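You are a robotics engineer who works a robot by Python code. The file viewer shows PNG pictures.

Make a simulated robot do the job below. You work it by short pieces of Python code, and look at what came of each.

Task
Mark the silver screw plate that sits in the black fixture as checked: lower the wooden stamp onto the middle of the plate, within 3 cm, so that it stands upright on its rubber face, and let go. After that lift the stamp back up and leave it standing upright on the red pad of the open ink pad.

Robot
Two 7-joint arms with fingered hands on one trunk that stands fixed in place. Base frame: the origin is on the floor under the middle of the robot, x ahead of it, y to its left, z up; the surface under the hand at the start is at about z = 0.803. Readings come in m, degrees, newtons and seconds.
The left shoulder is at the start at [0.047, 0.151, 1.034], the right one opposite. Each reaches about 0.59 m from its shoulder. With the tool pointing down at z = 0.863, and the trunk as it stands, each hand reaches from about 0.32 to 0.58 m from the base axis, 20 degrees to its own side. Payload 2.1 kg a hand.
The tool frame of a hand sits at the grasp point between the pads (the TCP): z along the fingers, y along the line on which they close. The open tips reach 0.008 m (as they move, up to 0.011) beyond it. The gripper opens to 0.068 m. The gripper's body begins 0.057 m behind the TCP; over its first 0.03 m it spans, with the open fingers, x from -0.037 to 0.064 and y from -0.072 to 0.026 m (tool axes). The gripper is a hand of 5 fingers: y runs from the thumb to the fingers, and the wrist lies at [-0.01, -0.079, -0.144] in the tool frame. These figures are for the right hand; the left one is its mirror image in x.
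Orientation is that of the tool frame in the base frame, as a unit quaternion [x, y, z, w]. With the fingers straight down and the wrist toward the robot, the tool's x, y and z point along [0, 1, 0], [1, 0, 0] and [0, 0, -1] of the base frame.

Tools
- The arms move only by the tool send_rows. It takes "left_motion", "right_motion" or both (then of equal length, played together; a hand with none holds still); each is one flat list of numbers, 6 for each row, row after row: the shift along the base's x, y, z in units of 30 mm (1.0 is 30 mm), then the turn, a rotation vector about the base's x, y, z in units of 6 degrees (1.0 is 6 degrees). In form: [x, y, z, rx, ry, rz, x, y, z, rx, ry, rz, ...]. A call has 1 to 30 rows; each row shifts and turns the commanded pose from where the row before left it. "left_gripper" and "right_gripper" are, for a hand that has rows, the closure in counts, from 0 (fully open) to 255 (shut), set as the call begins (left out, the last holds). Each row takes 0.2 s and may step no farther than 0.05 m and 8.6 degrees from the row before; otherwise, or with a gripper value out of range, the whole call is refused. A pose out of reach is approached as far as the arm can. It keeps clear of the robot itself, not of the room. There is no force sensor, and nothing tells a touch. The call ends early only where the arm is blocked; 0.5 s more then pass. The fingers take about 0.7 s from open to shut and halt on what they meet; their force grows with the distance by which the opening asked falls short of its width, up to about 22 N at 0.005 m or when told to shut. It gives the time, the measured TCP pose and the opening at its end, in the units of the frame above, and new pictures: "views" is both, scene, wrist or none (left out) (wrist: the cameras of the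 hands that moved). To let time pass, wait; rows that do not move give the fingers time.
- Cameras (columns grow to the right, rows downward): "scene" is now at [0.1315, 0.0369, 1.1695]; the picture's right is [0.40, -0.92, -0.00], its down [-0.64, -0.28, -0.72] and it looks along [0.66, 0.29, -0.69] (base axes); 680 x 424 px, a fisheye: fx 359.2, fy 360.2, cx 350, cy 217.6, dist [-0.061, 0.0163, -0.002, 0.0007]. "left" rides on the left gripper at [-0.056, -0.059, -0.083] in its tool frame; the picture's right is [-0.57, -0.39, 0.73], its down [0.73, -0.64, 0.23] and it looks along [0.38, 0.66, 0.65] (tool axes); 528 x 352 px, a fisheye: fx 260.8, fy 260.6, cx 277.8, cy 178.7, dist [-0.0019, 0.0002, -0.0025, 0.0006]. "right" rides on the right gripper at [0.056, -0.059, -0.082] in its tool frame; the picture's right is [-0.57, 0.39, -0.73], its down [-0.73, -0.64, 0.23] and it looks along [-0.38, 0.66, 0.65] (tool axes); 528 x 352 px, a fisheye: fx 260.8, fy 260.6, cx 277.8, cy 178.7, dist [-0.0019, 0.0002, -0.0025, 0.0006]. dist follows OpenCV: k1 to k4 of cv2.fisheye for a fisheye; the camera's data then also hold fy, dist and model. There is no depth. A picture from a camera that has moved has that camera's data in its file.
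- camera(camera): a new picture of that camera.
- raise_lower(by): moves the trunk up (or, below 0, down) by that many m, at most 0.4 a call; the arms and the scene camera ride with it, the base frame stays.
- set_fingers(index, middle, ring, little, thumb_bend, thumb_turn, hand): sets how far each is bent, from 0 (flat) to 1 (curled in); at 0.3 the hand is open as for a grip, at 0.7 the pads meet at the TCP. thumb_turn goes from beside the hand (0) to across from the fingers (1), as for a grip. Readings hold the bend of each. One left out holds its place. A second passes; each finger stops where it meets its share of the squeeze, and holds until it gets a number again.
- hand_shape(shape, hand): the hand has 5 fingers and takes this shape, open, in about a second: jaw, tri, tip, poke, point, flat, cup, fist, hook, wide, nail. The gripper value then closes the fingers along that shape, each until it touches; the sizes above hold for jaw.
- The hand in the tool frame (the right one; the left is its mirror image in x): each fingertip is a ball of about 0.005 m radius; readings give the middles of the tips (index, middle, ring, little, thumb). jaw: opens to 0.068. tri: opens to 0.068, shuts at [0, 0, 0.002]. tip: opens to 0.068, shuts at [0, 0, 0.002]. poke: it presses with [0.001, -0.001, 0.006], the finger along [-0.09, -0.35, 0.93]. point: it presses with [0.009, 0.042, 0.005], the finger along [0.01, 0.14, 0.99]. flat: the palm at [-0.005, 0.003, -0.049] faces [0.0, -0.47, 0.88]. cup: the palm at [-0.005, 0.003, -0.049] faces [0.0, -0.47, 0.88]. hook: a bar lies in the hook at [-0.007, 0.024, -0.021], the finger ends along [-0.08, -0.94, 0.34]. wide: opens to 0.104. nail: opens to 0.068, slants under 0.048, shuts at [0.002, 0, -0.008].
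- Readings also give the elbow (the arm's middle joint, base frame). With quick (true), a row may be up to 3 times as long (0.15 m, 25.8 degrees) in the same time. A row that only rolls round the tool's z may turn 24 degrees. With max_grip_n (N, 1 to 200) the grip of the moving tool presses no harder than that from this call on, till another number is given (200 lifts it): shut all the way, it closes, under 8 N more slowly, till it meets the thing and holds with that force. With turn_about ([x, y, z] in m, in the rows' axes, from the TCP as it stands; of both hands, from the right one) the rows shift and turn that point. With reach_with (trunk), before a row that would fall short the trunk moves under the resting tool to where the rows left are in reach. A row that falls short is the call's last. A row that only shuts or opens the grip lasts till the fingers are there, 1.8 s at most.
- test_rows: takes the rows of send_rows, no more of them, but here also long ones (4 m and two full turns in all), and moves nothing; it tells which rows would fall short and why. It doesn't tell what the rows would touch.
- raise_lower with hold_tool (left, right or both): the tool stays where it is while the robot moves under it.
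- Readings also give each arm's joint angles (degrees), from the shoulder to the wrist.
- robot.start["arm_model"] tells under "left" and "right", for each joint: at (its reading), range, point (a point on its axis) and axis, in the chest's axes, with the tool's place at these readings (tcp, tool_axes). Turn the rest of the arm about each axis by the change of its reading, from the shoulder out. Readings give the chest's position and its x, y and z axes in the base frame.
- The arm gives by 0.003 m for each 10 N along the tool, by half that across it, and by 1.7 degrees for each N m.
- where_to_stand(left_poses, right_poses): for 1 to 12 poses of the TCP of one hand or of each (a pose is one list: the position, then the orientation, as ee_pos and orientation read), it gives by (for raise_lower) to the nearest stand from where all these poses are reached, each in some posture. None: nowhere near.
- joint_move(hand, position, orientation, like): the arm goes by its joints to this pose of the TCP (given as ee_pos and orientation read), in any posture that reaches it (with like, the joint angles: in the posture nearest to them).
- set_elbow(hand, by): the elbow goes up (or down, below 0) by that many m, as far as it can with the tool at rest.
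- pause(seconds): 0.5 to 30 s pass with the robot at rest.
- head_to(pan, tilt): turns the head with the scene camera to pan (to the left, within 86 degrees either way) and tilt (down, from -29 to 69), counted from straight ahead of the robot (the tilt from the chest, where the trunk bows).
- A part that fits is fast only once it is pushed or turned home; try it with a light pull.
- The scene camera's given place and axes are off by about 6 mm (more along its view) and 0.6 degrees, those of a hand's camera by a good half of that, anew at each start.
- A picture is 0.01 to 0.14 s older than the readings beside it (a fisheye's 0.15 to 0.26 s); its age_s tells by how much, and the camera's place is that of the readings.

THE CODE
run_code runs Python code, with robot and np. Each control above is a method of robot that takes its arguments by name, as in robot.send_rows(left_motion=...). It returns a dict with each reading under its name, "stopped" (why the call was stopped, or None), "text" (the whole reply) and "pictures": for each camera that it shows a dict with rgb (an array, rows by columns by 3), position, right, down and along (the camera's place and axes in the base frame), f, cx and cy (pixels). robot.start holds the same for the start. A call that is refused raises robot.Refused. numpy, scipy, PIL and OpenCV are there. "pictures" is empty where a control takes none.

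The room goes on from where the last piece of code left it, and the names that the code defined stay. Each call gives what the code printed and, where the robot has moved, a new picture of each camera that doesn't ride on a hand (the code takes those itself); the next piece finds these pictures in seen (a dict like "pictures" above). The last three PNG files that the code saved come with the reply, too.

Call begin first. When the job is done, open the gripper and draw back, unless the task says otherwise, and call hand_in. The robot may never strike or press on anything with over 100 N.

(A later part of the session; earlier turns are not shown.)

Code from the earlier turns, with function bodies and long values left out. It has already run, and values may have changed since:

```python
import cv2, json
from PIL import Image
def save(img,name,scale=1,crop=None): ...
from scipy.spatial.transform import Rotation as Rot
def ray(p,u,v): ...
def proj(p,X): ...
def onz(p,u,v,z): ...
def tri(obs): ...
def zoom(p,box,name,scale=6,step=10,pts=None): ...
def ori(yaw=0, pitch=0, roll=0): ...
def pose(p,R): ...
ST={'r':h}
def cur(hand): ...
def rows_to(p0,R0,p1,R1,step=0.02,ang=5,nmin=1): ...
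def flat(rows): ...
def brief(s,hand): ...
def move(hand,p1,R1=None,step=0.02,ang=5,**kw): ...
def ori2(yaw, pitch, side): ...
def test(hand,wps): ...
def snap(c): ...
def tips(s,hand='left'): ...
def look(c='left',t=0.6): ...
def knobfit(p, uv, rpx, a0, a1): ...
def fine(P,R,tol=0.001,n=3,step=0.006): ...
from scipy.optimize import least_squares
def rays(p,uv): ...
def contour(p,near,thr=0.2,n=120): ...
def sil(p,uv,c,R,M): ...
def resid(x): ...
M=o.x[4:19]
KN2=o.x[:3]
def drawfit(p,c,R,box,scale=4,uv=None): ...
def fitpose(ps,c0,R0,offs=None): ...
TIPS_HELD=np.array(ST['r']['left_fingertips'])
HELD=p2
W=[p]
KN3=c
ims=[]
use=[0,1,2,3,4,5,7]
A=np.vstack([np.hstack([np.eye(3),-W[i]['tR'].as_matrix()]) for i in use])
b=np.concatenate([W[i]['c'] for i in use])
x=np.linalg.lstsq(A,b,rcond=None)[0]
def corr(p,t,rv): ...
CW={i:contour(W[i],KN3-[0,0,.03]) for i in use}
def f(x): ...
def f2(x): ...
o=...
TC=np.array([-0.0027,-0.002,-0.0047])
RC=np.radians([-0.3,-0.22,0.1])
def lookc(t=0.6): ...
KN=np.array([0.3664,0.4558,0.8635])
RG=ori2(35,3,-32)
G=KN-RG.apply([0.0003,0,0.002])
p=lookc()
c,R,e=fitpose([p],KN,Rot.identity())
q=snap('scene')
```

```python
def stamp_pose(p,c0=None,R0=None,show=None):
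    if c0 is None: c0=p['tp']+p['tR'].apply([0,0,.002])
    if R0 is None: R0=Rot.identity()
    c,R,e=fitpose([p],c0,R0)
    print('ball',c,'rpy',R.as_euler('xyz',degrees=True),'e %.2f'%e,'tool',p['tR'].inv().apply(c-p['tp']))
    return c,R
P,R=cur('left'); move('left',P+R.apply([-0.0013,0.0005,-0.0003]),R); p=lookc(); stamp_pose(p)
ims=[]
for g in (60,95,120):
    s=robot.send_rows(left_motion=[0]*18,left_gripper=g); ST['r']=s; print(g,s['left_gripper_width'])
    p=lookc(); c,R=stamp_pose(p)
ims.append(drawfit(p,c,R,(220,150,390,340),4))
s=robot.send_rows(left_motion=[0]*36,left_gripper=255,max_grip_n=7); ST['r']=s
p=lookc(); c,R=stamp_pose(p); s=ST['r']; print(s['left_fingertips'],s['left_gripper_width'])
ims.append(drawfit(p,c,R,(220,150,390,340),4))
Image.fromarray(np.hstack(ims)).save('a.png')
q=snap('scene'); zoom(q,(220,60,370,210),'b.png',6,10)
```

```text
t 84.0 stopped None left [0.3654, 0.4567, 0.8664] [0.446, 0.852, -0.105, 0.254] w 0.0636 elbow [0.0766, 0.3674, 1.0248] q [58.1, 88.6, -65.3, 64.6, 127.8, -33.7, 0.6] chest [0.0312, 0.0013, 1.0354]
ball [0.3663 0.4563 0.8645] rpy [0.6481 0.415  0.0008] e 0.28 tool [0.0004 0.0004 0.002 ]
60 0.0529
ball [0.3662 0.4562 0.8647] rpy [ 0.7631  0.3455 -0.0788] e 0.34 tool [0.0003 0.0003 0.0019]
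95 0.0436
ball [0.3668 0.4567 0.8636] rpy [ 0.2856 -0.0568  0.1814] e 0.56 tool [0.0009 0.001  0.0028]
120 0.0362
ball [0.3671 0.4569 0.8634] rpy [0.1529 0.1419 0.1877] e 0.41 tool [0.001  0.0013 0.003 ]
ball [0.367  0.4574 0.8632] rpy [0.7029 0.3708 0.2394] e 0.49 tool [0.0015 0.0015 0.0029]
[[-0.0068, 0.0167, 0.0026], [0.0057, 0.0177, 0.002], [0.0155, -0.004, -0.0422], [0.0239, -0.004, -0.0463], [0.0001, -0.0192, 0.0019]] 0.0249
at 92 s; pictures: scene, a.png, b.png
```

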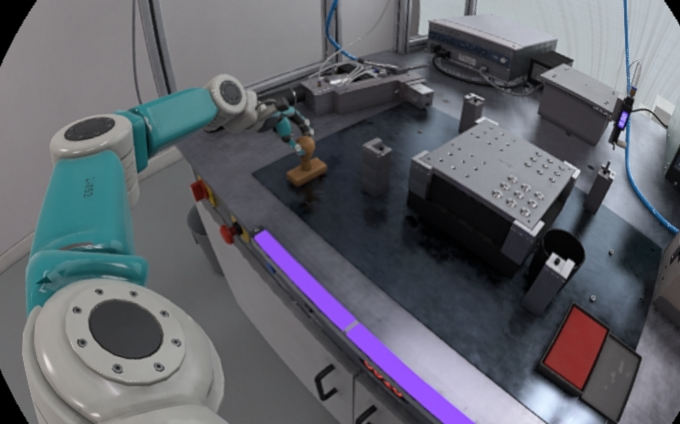

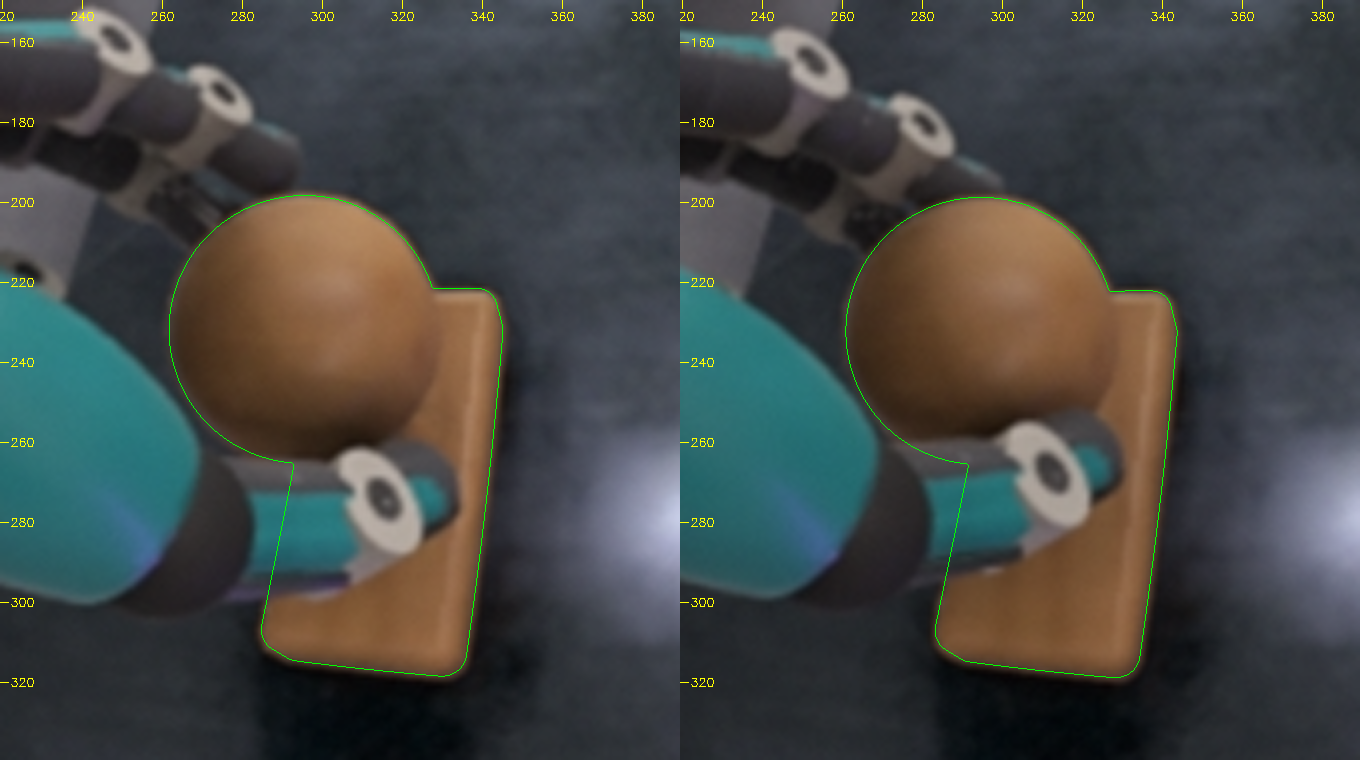

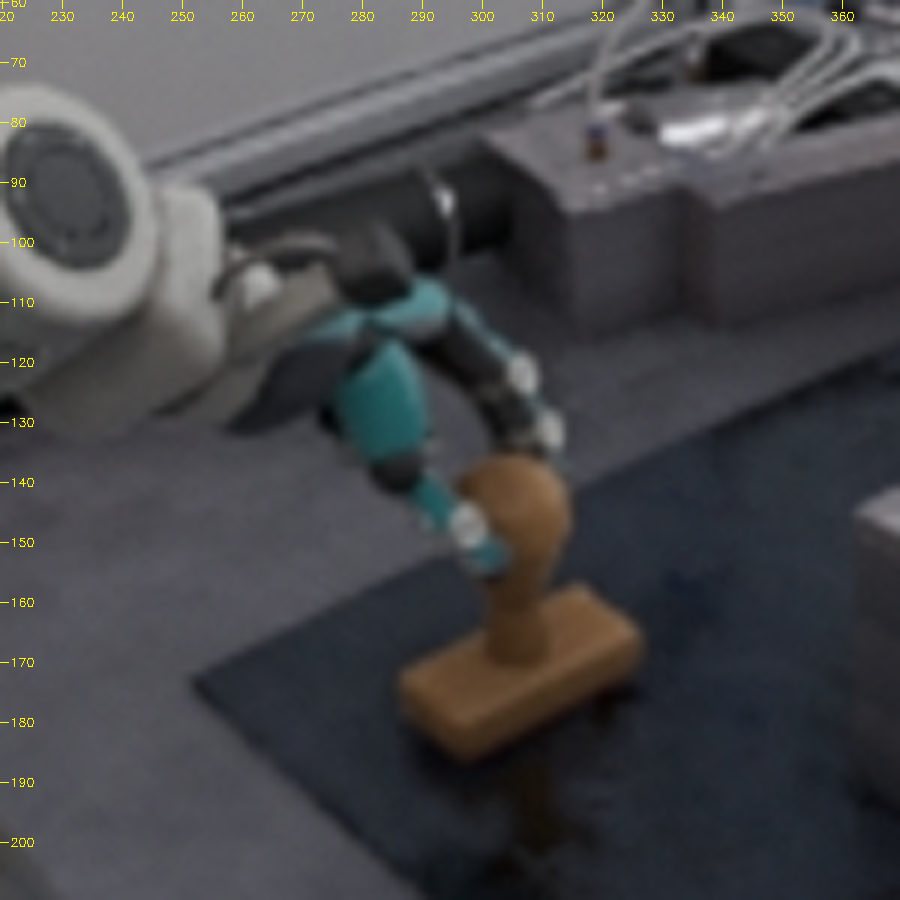

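```python
GP,GR=cur('left'); HOLD0=p
move('left',GP+[0,0,0.02],GR,step=0.005); p=lookc(); c,R=stamp_pose(p); print(ST['r']['left_fingertips'])
if abs(c[2]-0.8835)<0.005:
    move('left',GP+[0,-0.005,0.125],GR,step=0.012); p=lookc(); c,R=stamp_pose(p)
Image.fromarray(drawfit(p,c,R,(220,150,390,340),4)).save('a.png'); save(p['rgb'],'b.png',2)
```

```text
t 93.9 stopped None left [0.3665, 0.4545, 0.8855] [0.446, 0.852, -0.105, 0.254] w 0.0242 elbow [0.0708, 0.3698, 1.03] q [60.5, 90.1, -63.1, 66.5, 122.4, -37.0, 5.8] chest [0.0312, 0.0013, 1.0354]
ball [0.3674 0.4567 0.8826] rpy [ 0.7565 -1.2405 -0.8503] e 0.44 tool [0.0026 0.002  0.0016]
[[-0.0062, 0.0153, 0.0018], [0.0054, 0.0171, 0.0026], [0.0177, -0.0028, -0.0427], [0.0239, -0.004, -0.0463], [0.0001, -0.0192, 0.0019]]
t 96.7 stopped None left [0.3661, 0.452, 0.9934] [0.446, 0.852, -0.105, 0.254] w 0.0243 elbow [0.0834, 0.3673, 1.039] q [76.8, 87.0, -45.6, 64.4, 97.4, -65.2, 19.8] chest [0.0313, 0.0013, 1.0354]
ball [0.366  0.455  0.9916] rpy [1.761  0.7587 0.841 ] e 0.40 tool [0.0032 0.0016 0.    ]
at 97 s; pictures: scene, a.png, b.png
```

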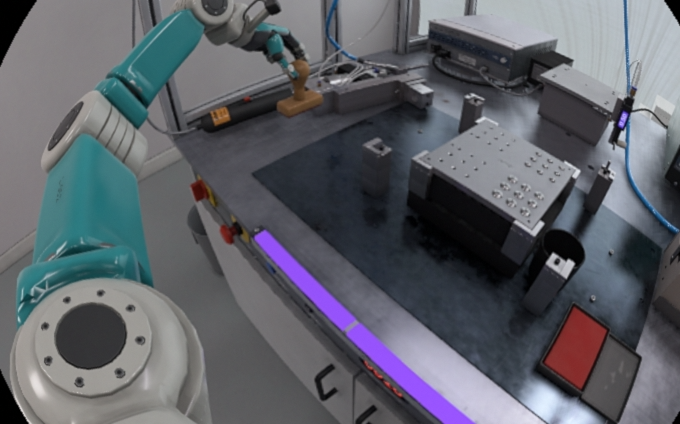

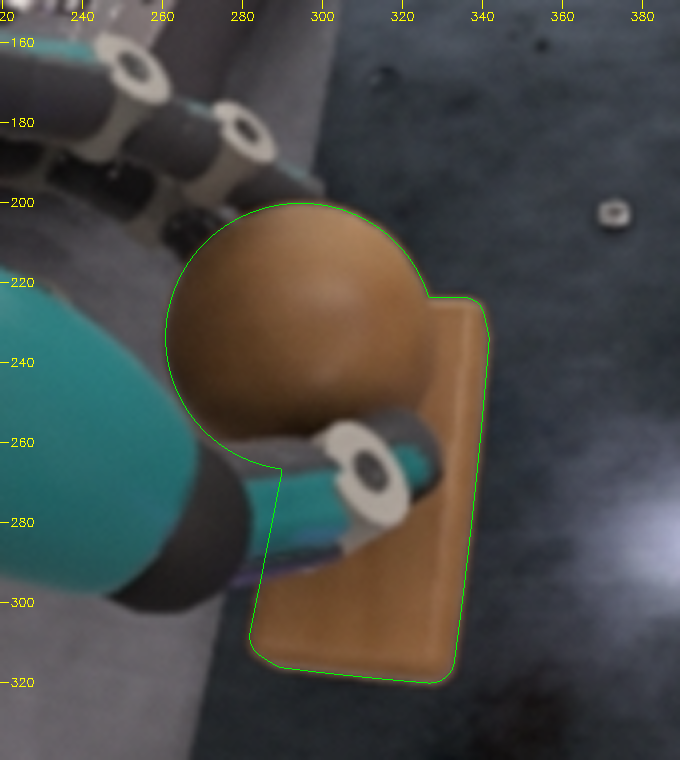

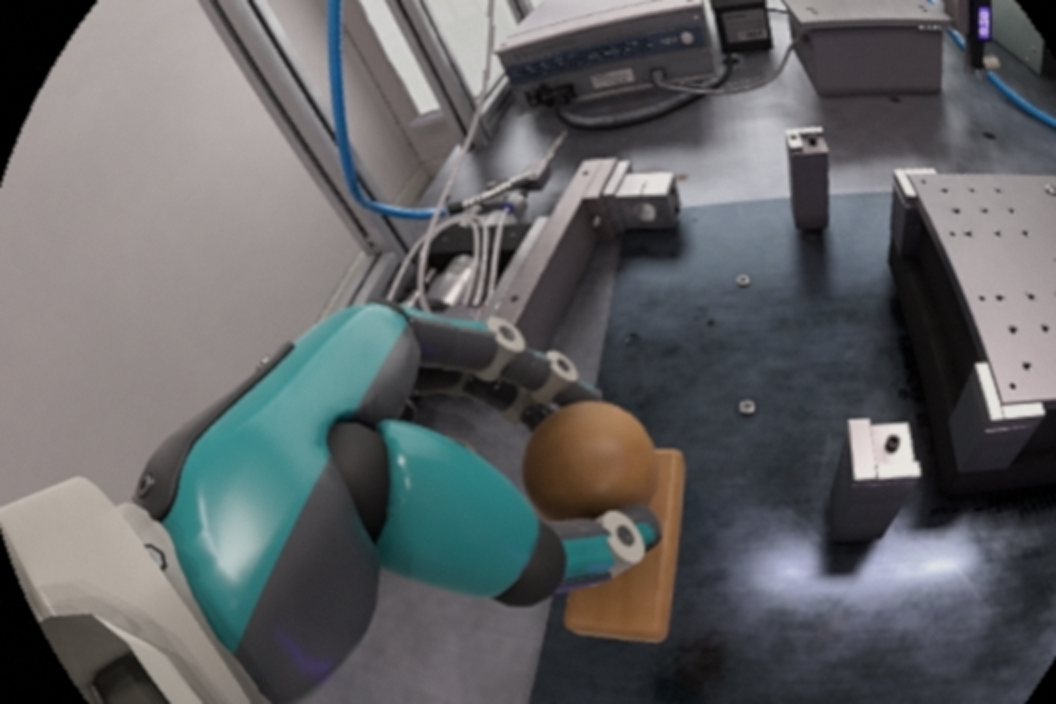

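```python
PL=[]
for P in ([.42,.35,1.0],[.43,.24,1.0],[.52,.30,1.0]):
    move('left',P,GR,step=0.012); p=lookc(); PL.append(p); stamp_pose(p)
s=robot.head_to(pan=22,tilt=42); ST['r']=s
for i,p in enumerate(PL): save(p['rgb'],'abc'[i]+'.png',2)
```

```text
t 99.8 stopped None left [0.4189, 0.351, 1.0007] [0.445, 0.852, -0.105, 0.256] w 0.0231 elbow [0.1122, 0.3614, 1.0318] q [78.2, 78.6, -45.8, 86.7, 78.3, -65.9, 51.1] chest [0.0316, 0.001, 1.0354]
ball [0.4188 0.3514 0.9969] rpy [ 2.9099  0.0401 -1.1996] e 0.42 tool [0.0027 0.     0.0029]
t 102.8 stopped None left [0.431, 0.2407, 0.9987] [0.446, 0.852, -0.105, 0.255] w 0.0231 elbow [0.1466, 0.3465, 1.0252] q [80.6, 68.3, -49.7, 106.4, 61.9, -74.8, 79.0] chest [0.0319, 0.0004, 1.0399]
ball [0.431  0.2419 0.9948] rpy [2.8833 0.6539 0.9096] e 0.51 tool [0.0028 0.0004 0.0028]
t 106.4 stopped None left [0.519, 0.298, 1.0004] [0.446, 0.852, -0.105, 0.255] w 0.0241 elbow [0.2102, 0.2981, 1.0395] q [91.0, 47.5, -50.1, 56.1, 62.3, -66.4, 46.9] chest [0.0324, 0.0005, 1.0396]
ball [0.5187 0.2997 0.9977] rpy [ 4.1166 -1.4061 -0.3936] e 0.41 tool [0.0026 0.0006 0.0014]
at 108 s; pictures: scene, a.png, b.png, c.png
```

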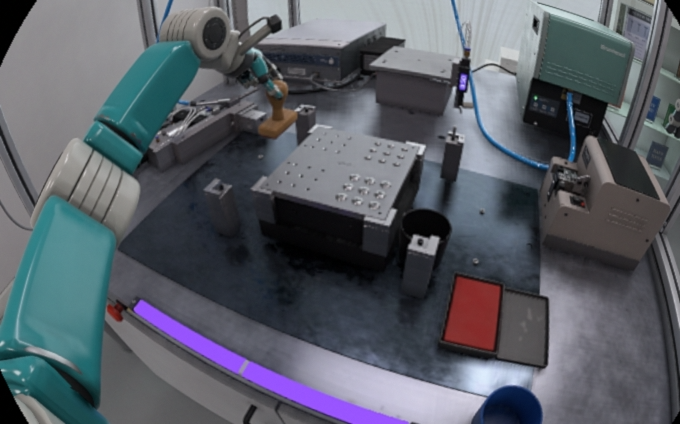

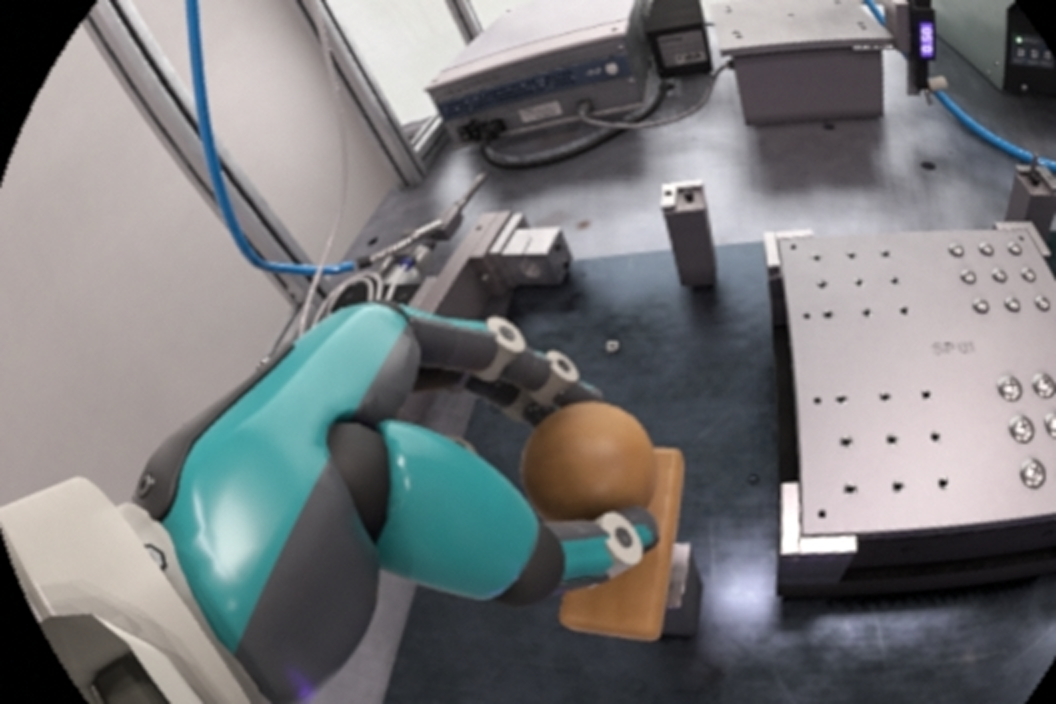

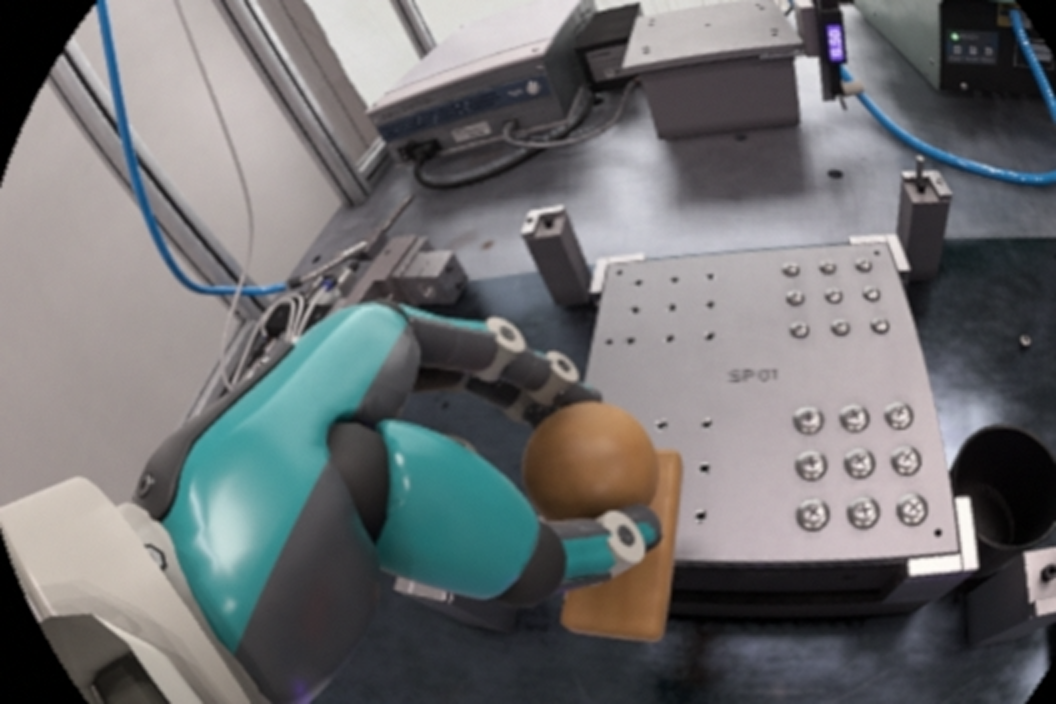

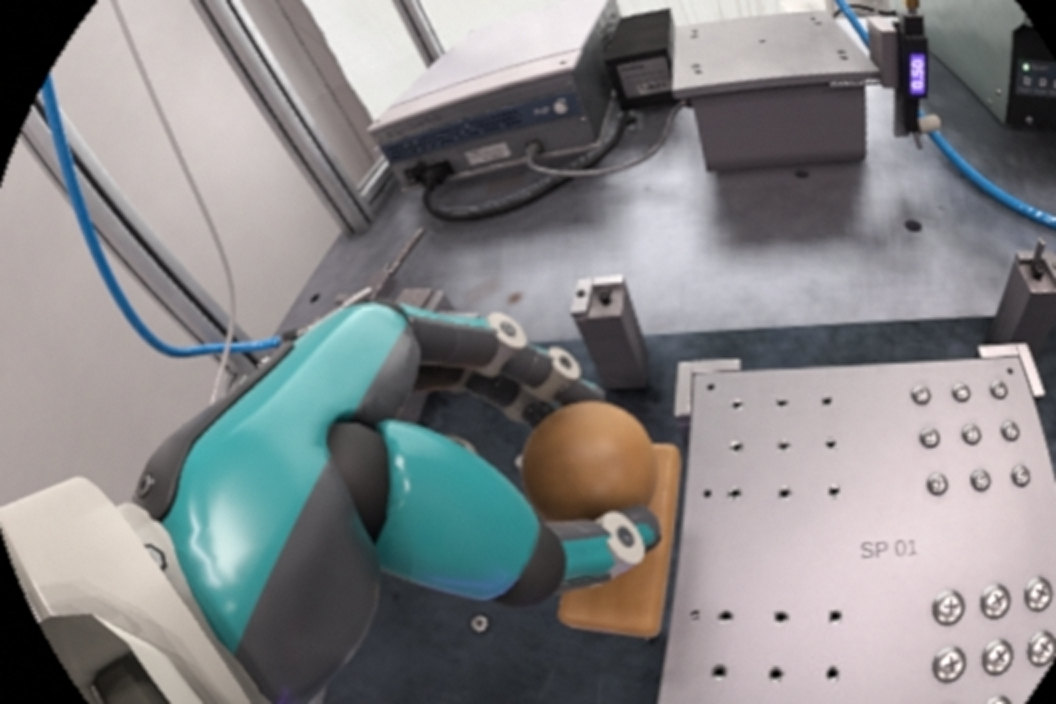

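```python
def dark(p,u,v,r=3):
    g=cv2.GaussianBlur(p['rgb'].astype(np.float32).mean(2),(0,0),0.6); u=int(round(u));v=int(round(v))
    w=g[v-r:v+r+1,u-r:u+r+1]; w=np.maximum(np.median(w)-w-5,0)**2; yy,xx=np.mgrid[-r:r+1,-r:r+1]
    return u+(w*xx).sum()/w.sum(), v+(w*yy).sum()/w.sum()
F={'fl':[(0,793,247),(1,620,272),(2,711,387)],'fr':[(1,877,253),(2,1010,371)],
 'h1':[(0,885,254),(1,710,276),(2,827,401)],'h2':[(0,904,311),(1,710,336),(2,834,491)],'h3':[(0,926,395),(1,707,423),(2,836,616)],'h4':[(0,935,437),(1,705,468),(2,833,673)],'h5':[(0,943,483),(1,701,515)]}
PT={}
for k,o in F.items():
    PT[k],e=tri([(PL[i],*dark(PL[i],u/2,v/2)) for i,u,v in o]); print(k,PT[k],e)
zp=np.mean([PT[k][2] for k in ('fl','h1','h2','h3','h4')]); print(zp)
cs=[onz(PL[0],*dark(PL[0],411,257),zp),onz(PL[1],*dark(PL[1],469,266.5),zp),onz(PL[2],*dark(PL[2],355.5,193.5),zp),onz(PL[2],*dark(PL[2],505,185.5),zp)]
print(np.array(cs),np.mean(cs,0))
print('text',onz(PL[2],444,274.5,zp),'big screw',onz(PL[2],474,303.5,zp+.002),'small screw',onz(PL[2],468.5,242,zp+.002))
```

```text
fl [0.6169 0.2864 0.8913] [0.0002, 0.0001, 0.0002]
fr [0.6164 0.127  0.891 ] [0.0001, 0.0001]
h1 [0.6062 0.2294 0.8905] [0.0003, 0.0004, 0.0003]
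h2 [0.5604 0.2293 0.89  ] [0.0003, 0.0002, 0.0003]
h3 [0.5066 0.2292 0.8897] [0.0003, 0.0002, 0.0003]
h4 [0.4837 0.229  0.8894] [0.0003, 0.0002, 0.0002]
h5 [0.4613 0.2288 0.8882] [0.0001, 0.0001]
0.8901745930298107
[[0.4496 0.2861 0.8902]
 [0.4496 0.1259 0.8902]
 [0.6176 0.2863 0.8902]
 [0.6168 0.1267 0.8902]] [0.5334 0.2062 0.8902]
text [0.5326 0.2062 0.8902] big screw [0.5058 0.1816 0.8922] small screw [0.5591 0.1815 0.8922]
at 108 s; pictures: none, as the robot has not moved
```

```python
TB=np.array([0.533,0.212,0.890+0.0605])
print(test('left',[(TB+[0,0,.05],GR),(TB+[0,0,-.005],GR)]).split('\n')[0])
move('left',TB+[0,0,0.045],GR,step=0.012); look()
move('left',TB+[0,0,0.022],GR,step=0.008); p=lookc(); c,R=stamp_pose(p)
Image.fromarray(drawfit(p,c,R,(220,150,450,350),4)).save('a.png')
q=snap('scene'); 
zoom(q,(270,60,430,220),'b.png',6,10)
cq,Rq,e=fitpose([q],c,R); print(cq,Rq.as_euler('xyz',degrees=True),e)
```

```text
every row is in reach
t 111.0 stopped None left [0.5342, 0.2117, 0.9953] [0.446, 0.852, -0.105, 0.255] w 0.0244 elbow [0.2299, 0.2757, 1.0317] q [90.0, 39.9, -55.4, 66.3, 53.3, -68.4, 65.7] chest [0.0319, -0.0003, 1.0413]
t 112.6 stopped None left [0.5326, 0.2135, 0.9714] [0.447, 0.853, -0.102, 0.251] w 0.0244 elbow [0.2221, 0.2773, 1.0205] q [85.9, 41.3, -55.6, 68.9, 51.8, -65.9, 67.5] chest [0.0319, -0.0003, 1.0413]
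ball [0.5341 0.2146 0.9673] rpy [ 4.1955 -0.1285  1.0262] e 0.45 tool [0.0025 0.0016 0.0038]
[0.541  0.2152 0.958 ] [ 7.8669 -2.0777  0.8389] 0.23822156705415304
at 113 s; pictures: scene, a.png, b.png
```

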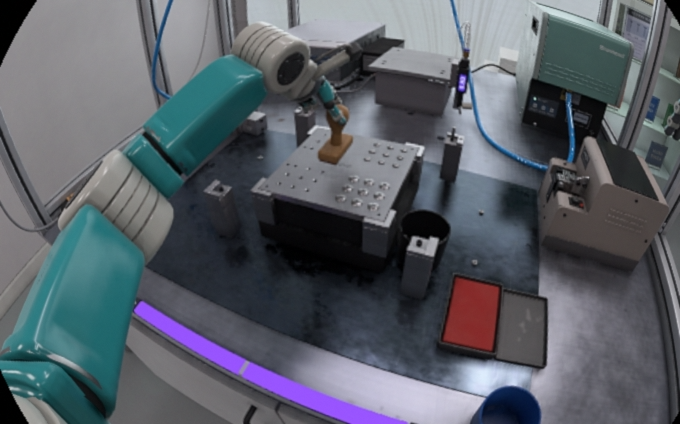

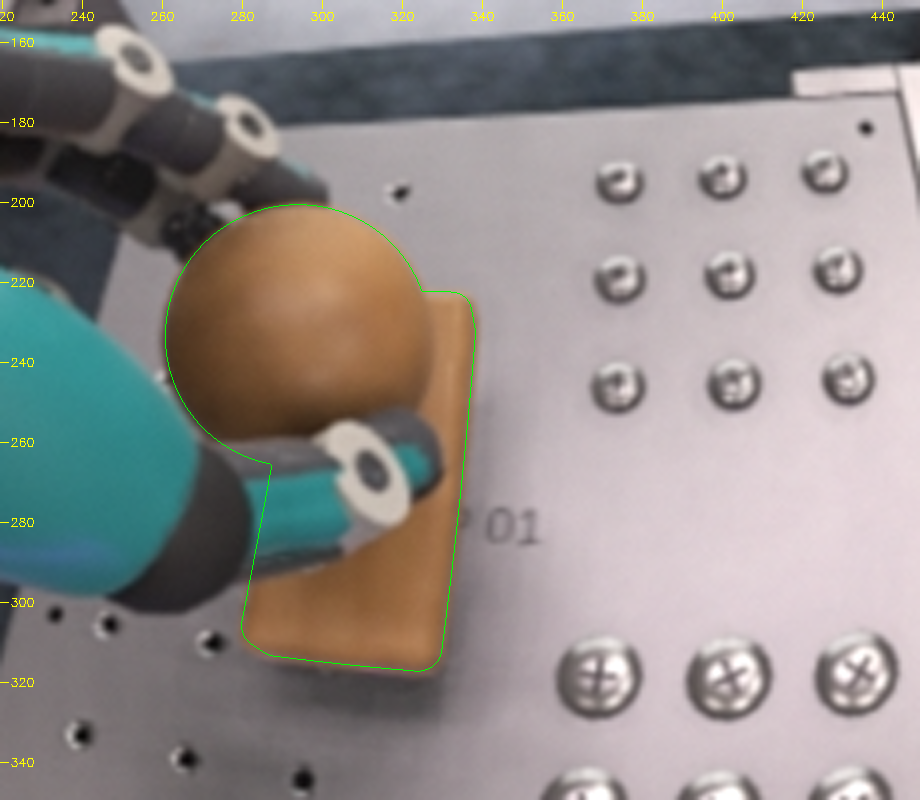

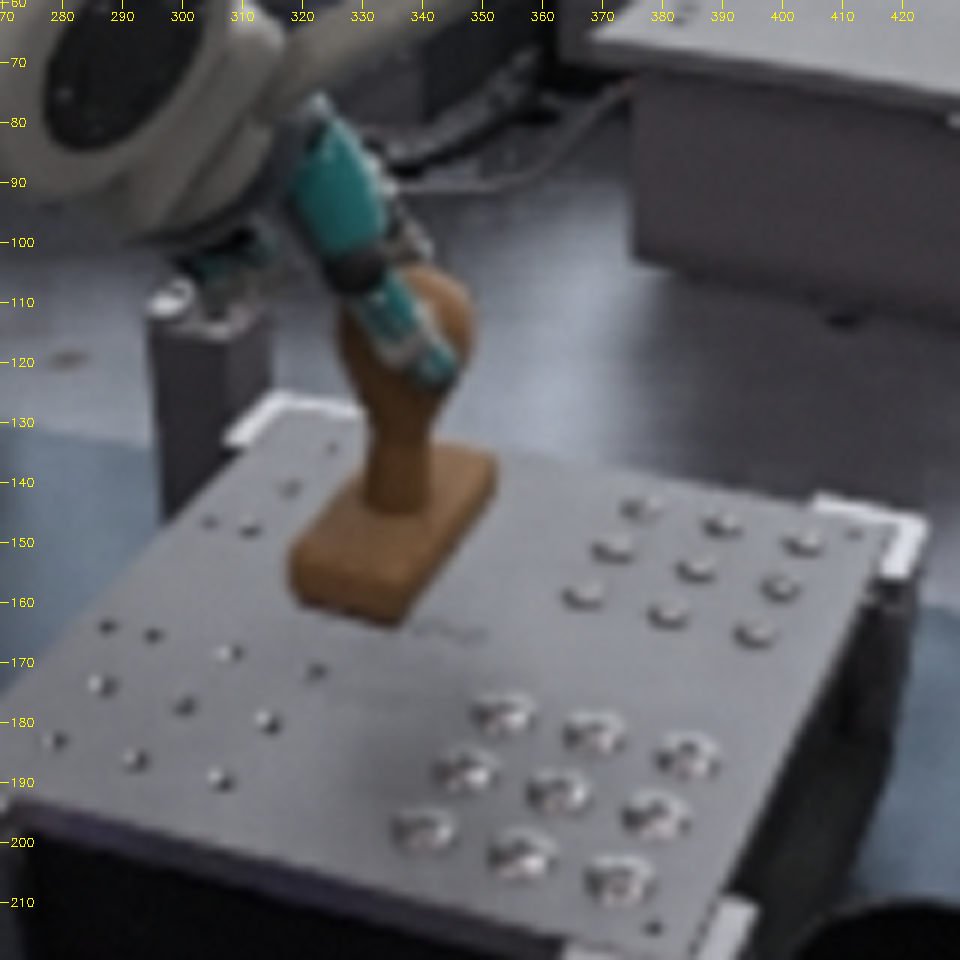

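```python
P,R=cur('left'); RH=Rot.from_euler('x',-3.7,degrees=True)*R
move('left',[0.5325,0.210,0.966],RH,step=0.004,ang=1.5); p=lookc(); c,R=stamp_pose(p)
P,_=cur('left')
move('left',P+(TB+[0,-0.001,0.004]-c),RH,step=0.003); p=lookc(); c,R=stamp_pose(p); brief(ST['r'],'left')
Image.fromarray(drawfit(p,c,R,(220,150,450,350),4)).save('a.png')
q=snap('scene'); zoom(q,(270,60,430,220),'b.png',6,10)
```

```text
t 114.2 stopped None left [0.5328, 0.2102, 0.9646] [0.439, 0.848, -0.132, 0.265] w 0.0244 elbow [0.2198, 0.2786, 1.0131] q [84.2, 41.6, -54.2, 68.8, 53.9, -64.4, 68.3] chest [0.0319, -0.0003, 1.0413]
ball [0.5335 0.2109 0.9606] rpy [ 0.6249 -0.0152  0.957 ] e 0.39 tool [0.0024 0.001  0.0032]
t 115.8 stopped None left [0.5323, 0.2089, 0.9589] [0.439, 0.848, -0.132, 0.265] w 0.0252 elbow [0.2219, 0.2813, 1.0133] q [83.1, 41.9, -54.2, 69.5, 53.4, -63.7, 68.9] chest [0.0319, -0.0003, 1.0413]
ball [0.5339 0.2122 0.9539] rpy [ 0.3756 -0.5766  0.6286] e 0.48 tool [0.0042 0.003  0.0032]
t 116.4 stopped None left [0.5323, 0.2091, 0.9589] [0.439, 0.848, -0.132, 0.265] w 0.0252 elbow [0.2219, 0.2813, 1.0133] q [83.1, 41.9, -54.2, 69.5, 53.4, -63.7, 68.9] chest [0.0319, -0.0003, 1.0413]
at 116 s; pictures: scene, a.png, b.png
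```

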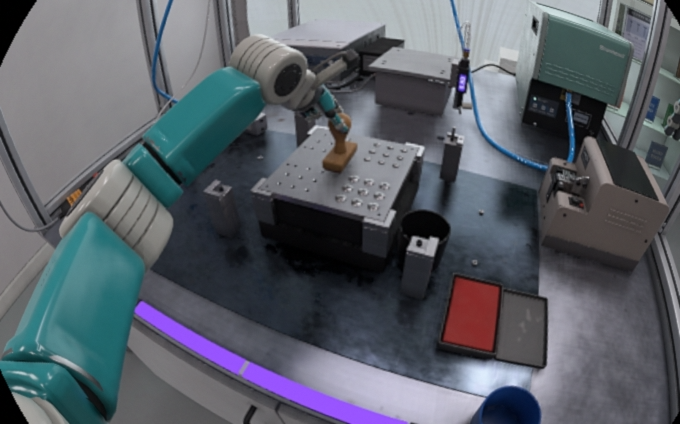

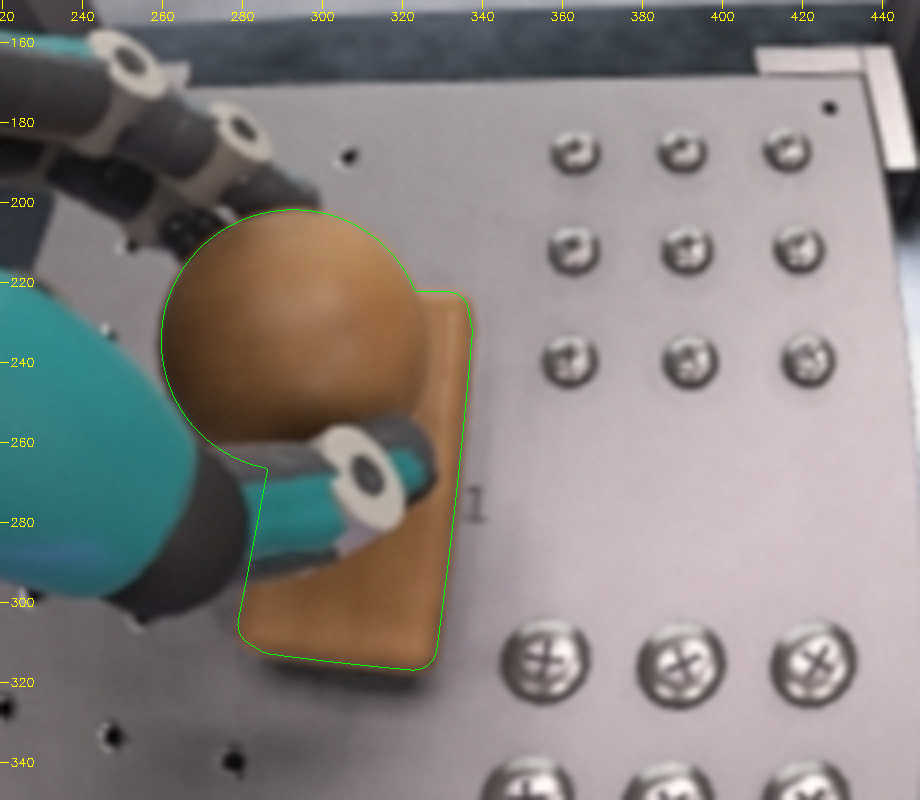

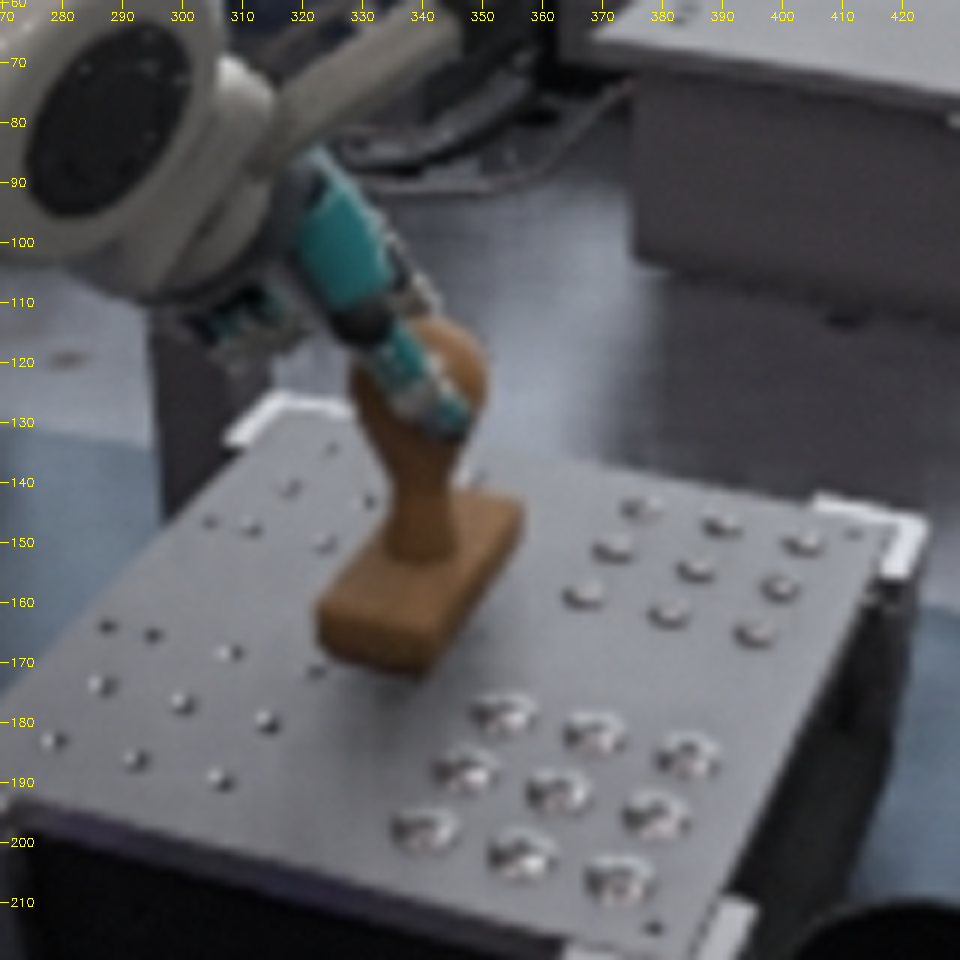

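```python
def nudge(d,**kw):
    s=robot.send_rows(left_motion=[float(x)/0.03 for x in d]+[0,0,0],**kw); ST['r']=s; return s
def incam(p,c): 
    d=c-p['position']; return np.array([d@p['right'],d@p['down'],d@p['along']])
def probe(n,dz=0.002,box=(305,100,375,185)):
    ims=[];ims2=[]
    for i in range(n):
        s=nudge([0,0,-dz]); p=lookc(); c,R=stamp_pose(p); print('   tcp',p['tp'],'cam',incam(p,c),s['stopped'],ST['r']['left_gripper_width'])
        q=snap('scene'); ims.append(zoom(q,box,None,7,10)); ims2.append(zoom(p,(245,185,367,340),None,4,20))
    Image.fromarray(np.hstack(ims)).save('a.png');Image.fromarray(np.hstack(ims2)).save('b.png')
print(incam(p,c))
probe(3)
```

```text
[0.0072 0.027  0.1237]
ball [0.5328 0.2124 0.9527] rpy [ 0.3539 -0.5539  0.4799] e 0.42 tool [0.004  0.0003 0.004 ]
   tcp [0.5331 0.2113 0.9583] cam [0.0072 0.027  0.1238] None 0.0252
ball [0.5331 0.2105 0.9503] rpy [ 0.4248 -0.4688  0.7023] e 0.44 tool [0.004  0.0001 0.0042]
   tcp [0.5335 0.2097 0.956 ] cam [0.0072 0.027  0.1239] None 0.0252
ball [0.5329 0.2116 0.9481] rpy [ 0.189  -0.6408 -1.627 ] e 0.42 tool [0.0032 0.0024 0.0049]
   tcp [0.5308 0.2102 0.9539] cam [0.0074 0.0263 0.124 ] None 0.0241
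at 120 s; pictures: scene, a.png, b.png
```

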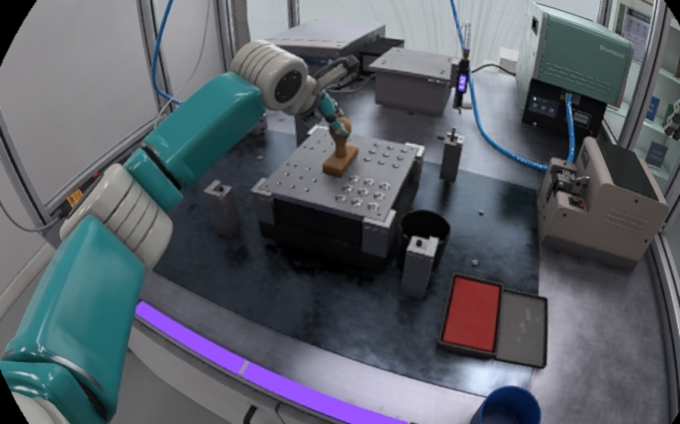

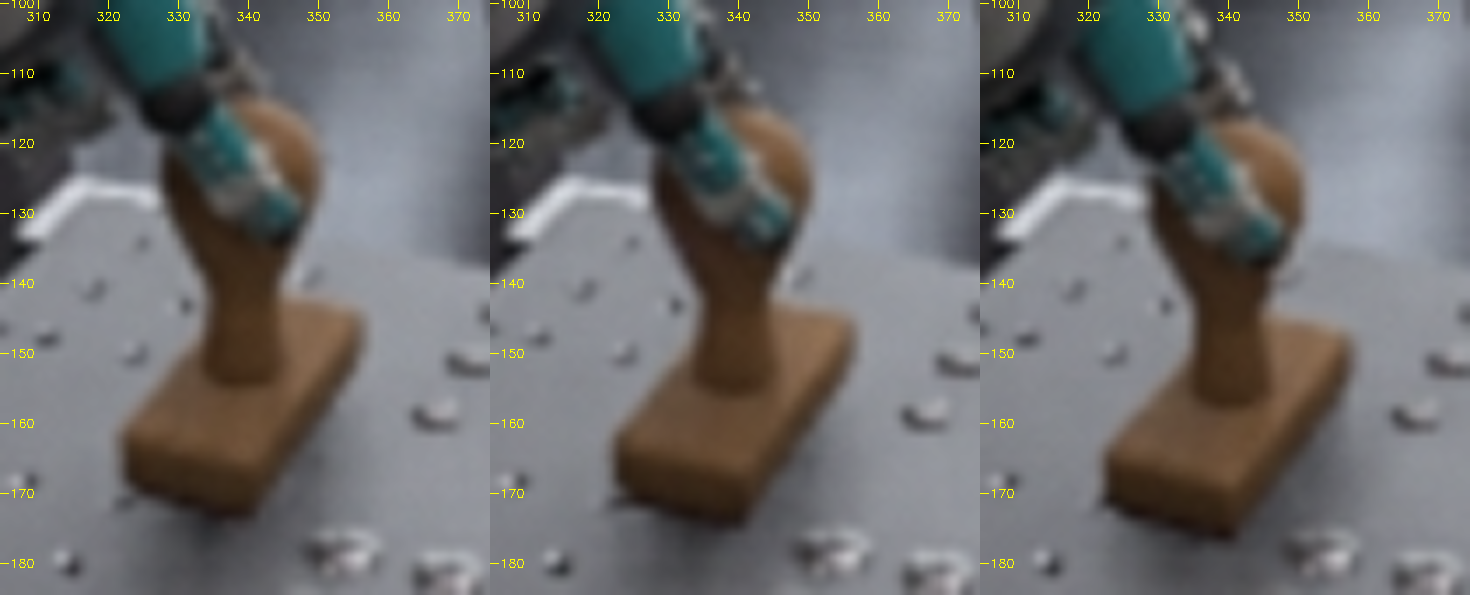

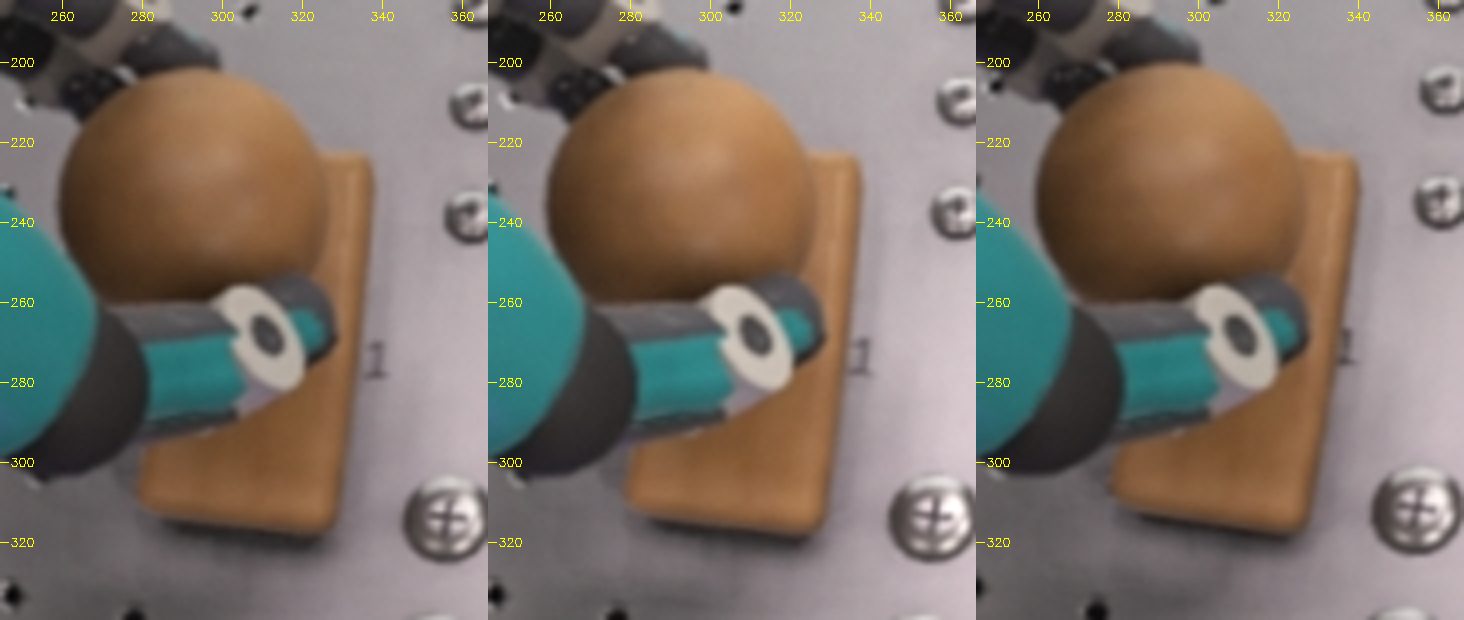

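```python
probe(2,0.0015)
```

```text
ball [0.5331 0.2116 0.9466] rpy [ 1.3309  0.7561 -0.4956] e 0.45 tool [0.0047 0.0024 0.0055]
   tcp [0.5315 0.2095 0.9537] cam [0.0076 0.0259 0.123 ] None 0.0246
ball [0.5326 0.211  0.9476] rpy [-0.0595  1.1188  0.8701] e 0.51 tool [0.0021 0.0013 0.0037]
   tcp [0.5313 0.2105 0.9518] cam [0.0073 0.0258 0.1234] None 0.0246
at 122 s; pictures: scene, a.png, b.png
```

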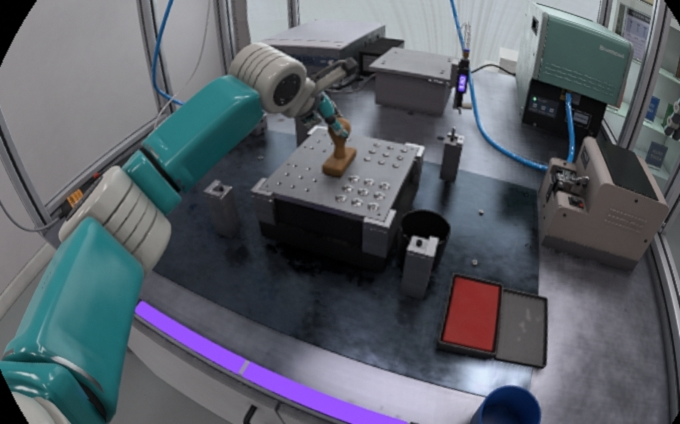

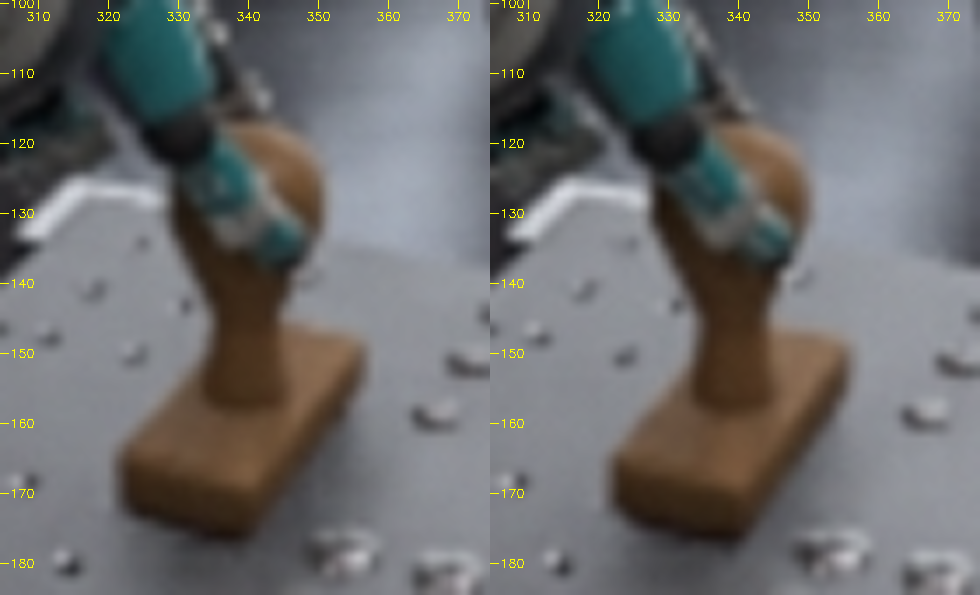

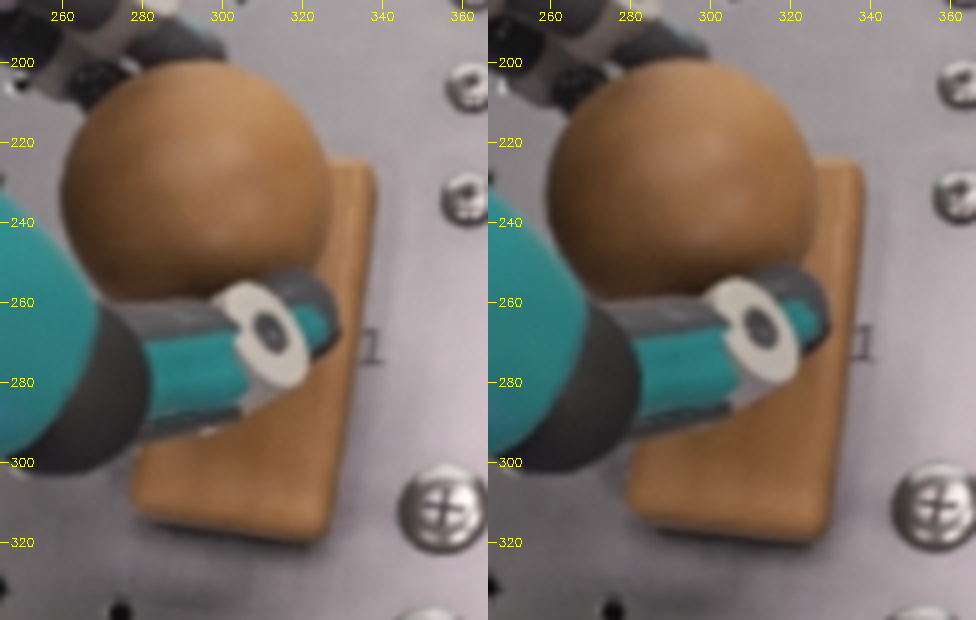

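```python
for g in (150,125,90,0):
    s=robot.send_rows(left_motion=[0]*12,left_gripper=g); ST['r']=s; print(g,s['left_gripper_width'])
p=lookc(); c,R=stamp_pose(p); CP=[c]
P,Rh=cur('left')
move('left',P+[-0.005,0,0.06],Rh,step=0.008); p=lookc(3.0); c,R=stamp_pose(p,c); CP.append(c)
Image.fromarray(drawfit(p,c,R,(220,120,480,350),4)).save('a.png')
q=snap('scene'); zoom(q,(250,60,440,240),'b.png',5,10)
print('offset from the middle',c[:2]-[0.5334,0.2062])
```

```text
150 0.0284
125 0.0346
90 0.0428
0 0.0627
ball [0.53   0.2106 0.9504] rpy [0.7993 0.5802 0.8543] e 0.41 tool [ 0.0009 -0.0004  0.0002]
t 133.1 stopped None left [0.5259, 0.209, 1.0117] [0.439, 0.848, -0.128, 0.267] w 0.0627 elbow [0.2253, 0.2761, 1.0343] q [90.4, 40.5, -52.1, 68.1, 54.9, -71.4, 66.5] chest [0.0322, 0.0006, 1.0413]
ball [0.5337 0.2127 0.9436] rpy [-0.2426  1.0585  0.2563] e 0.33 tool [0.0365 0.0072 0.057 ]
offset from the middle [0.0003 0.0065]
at 136 s; pictures: scene, a.png, b.png
```

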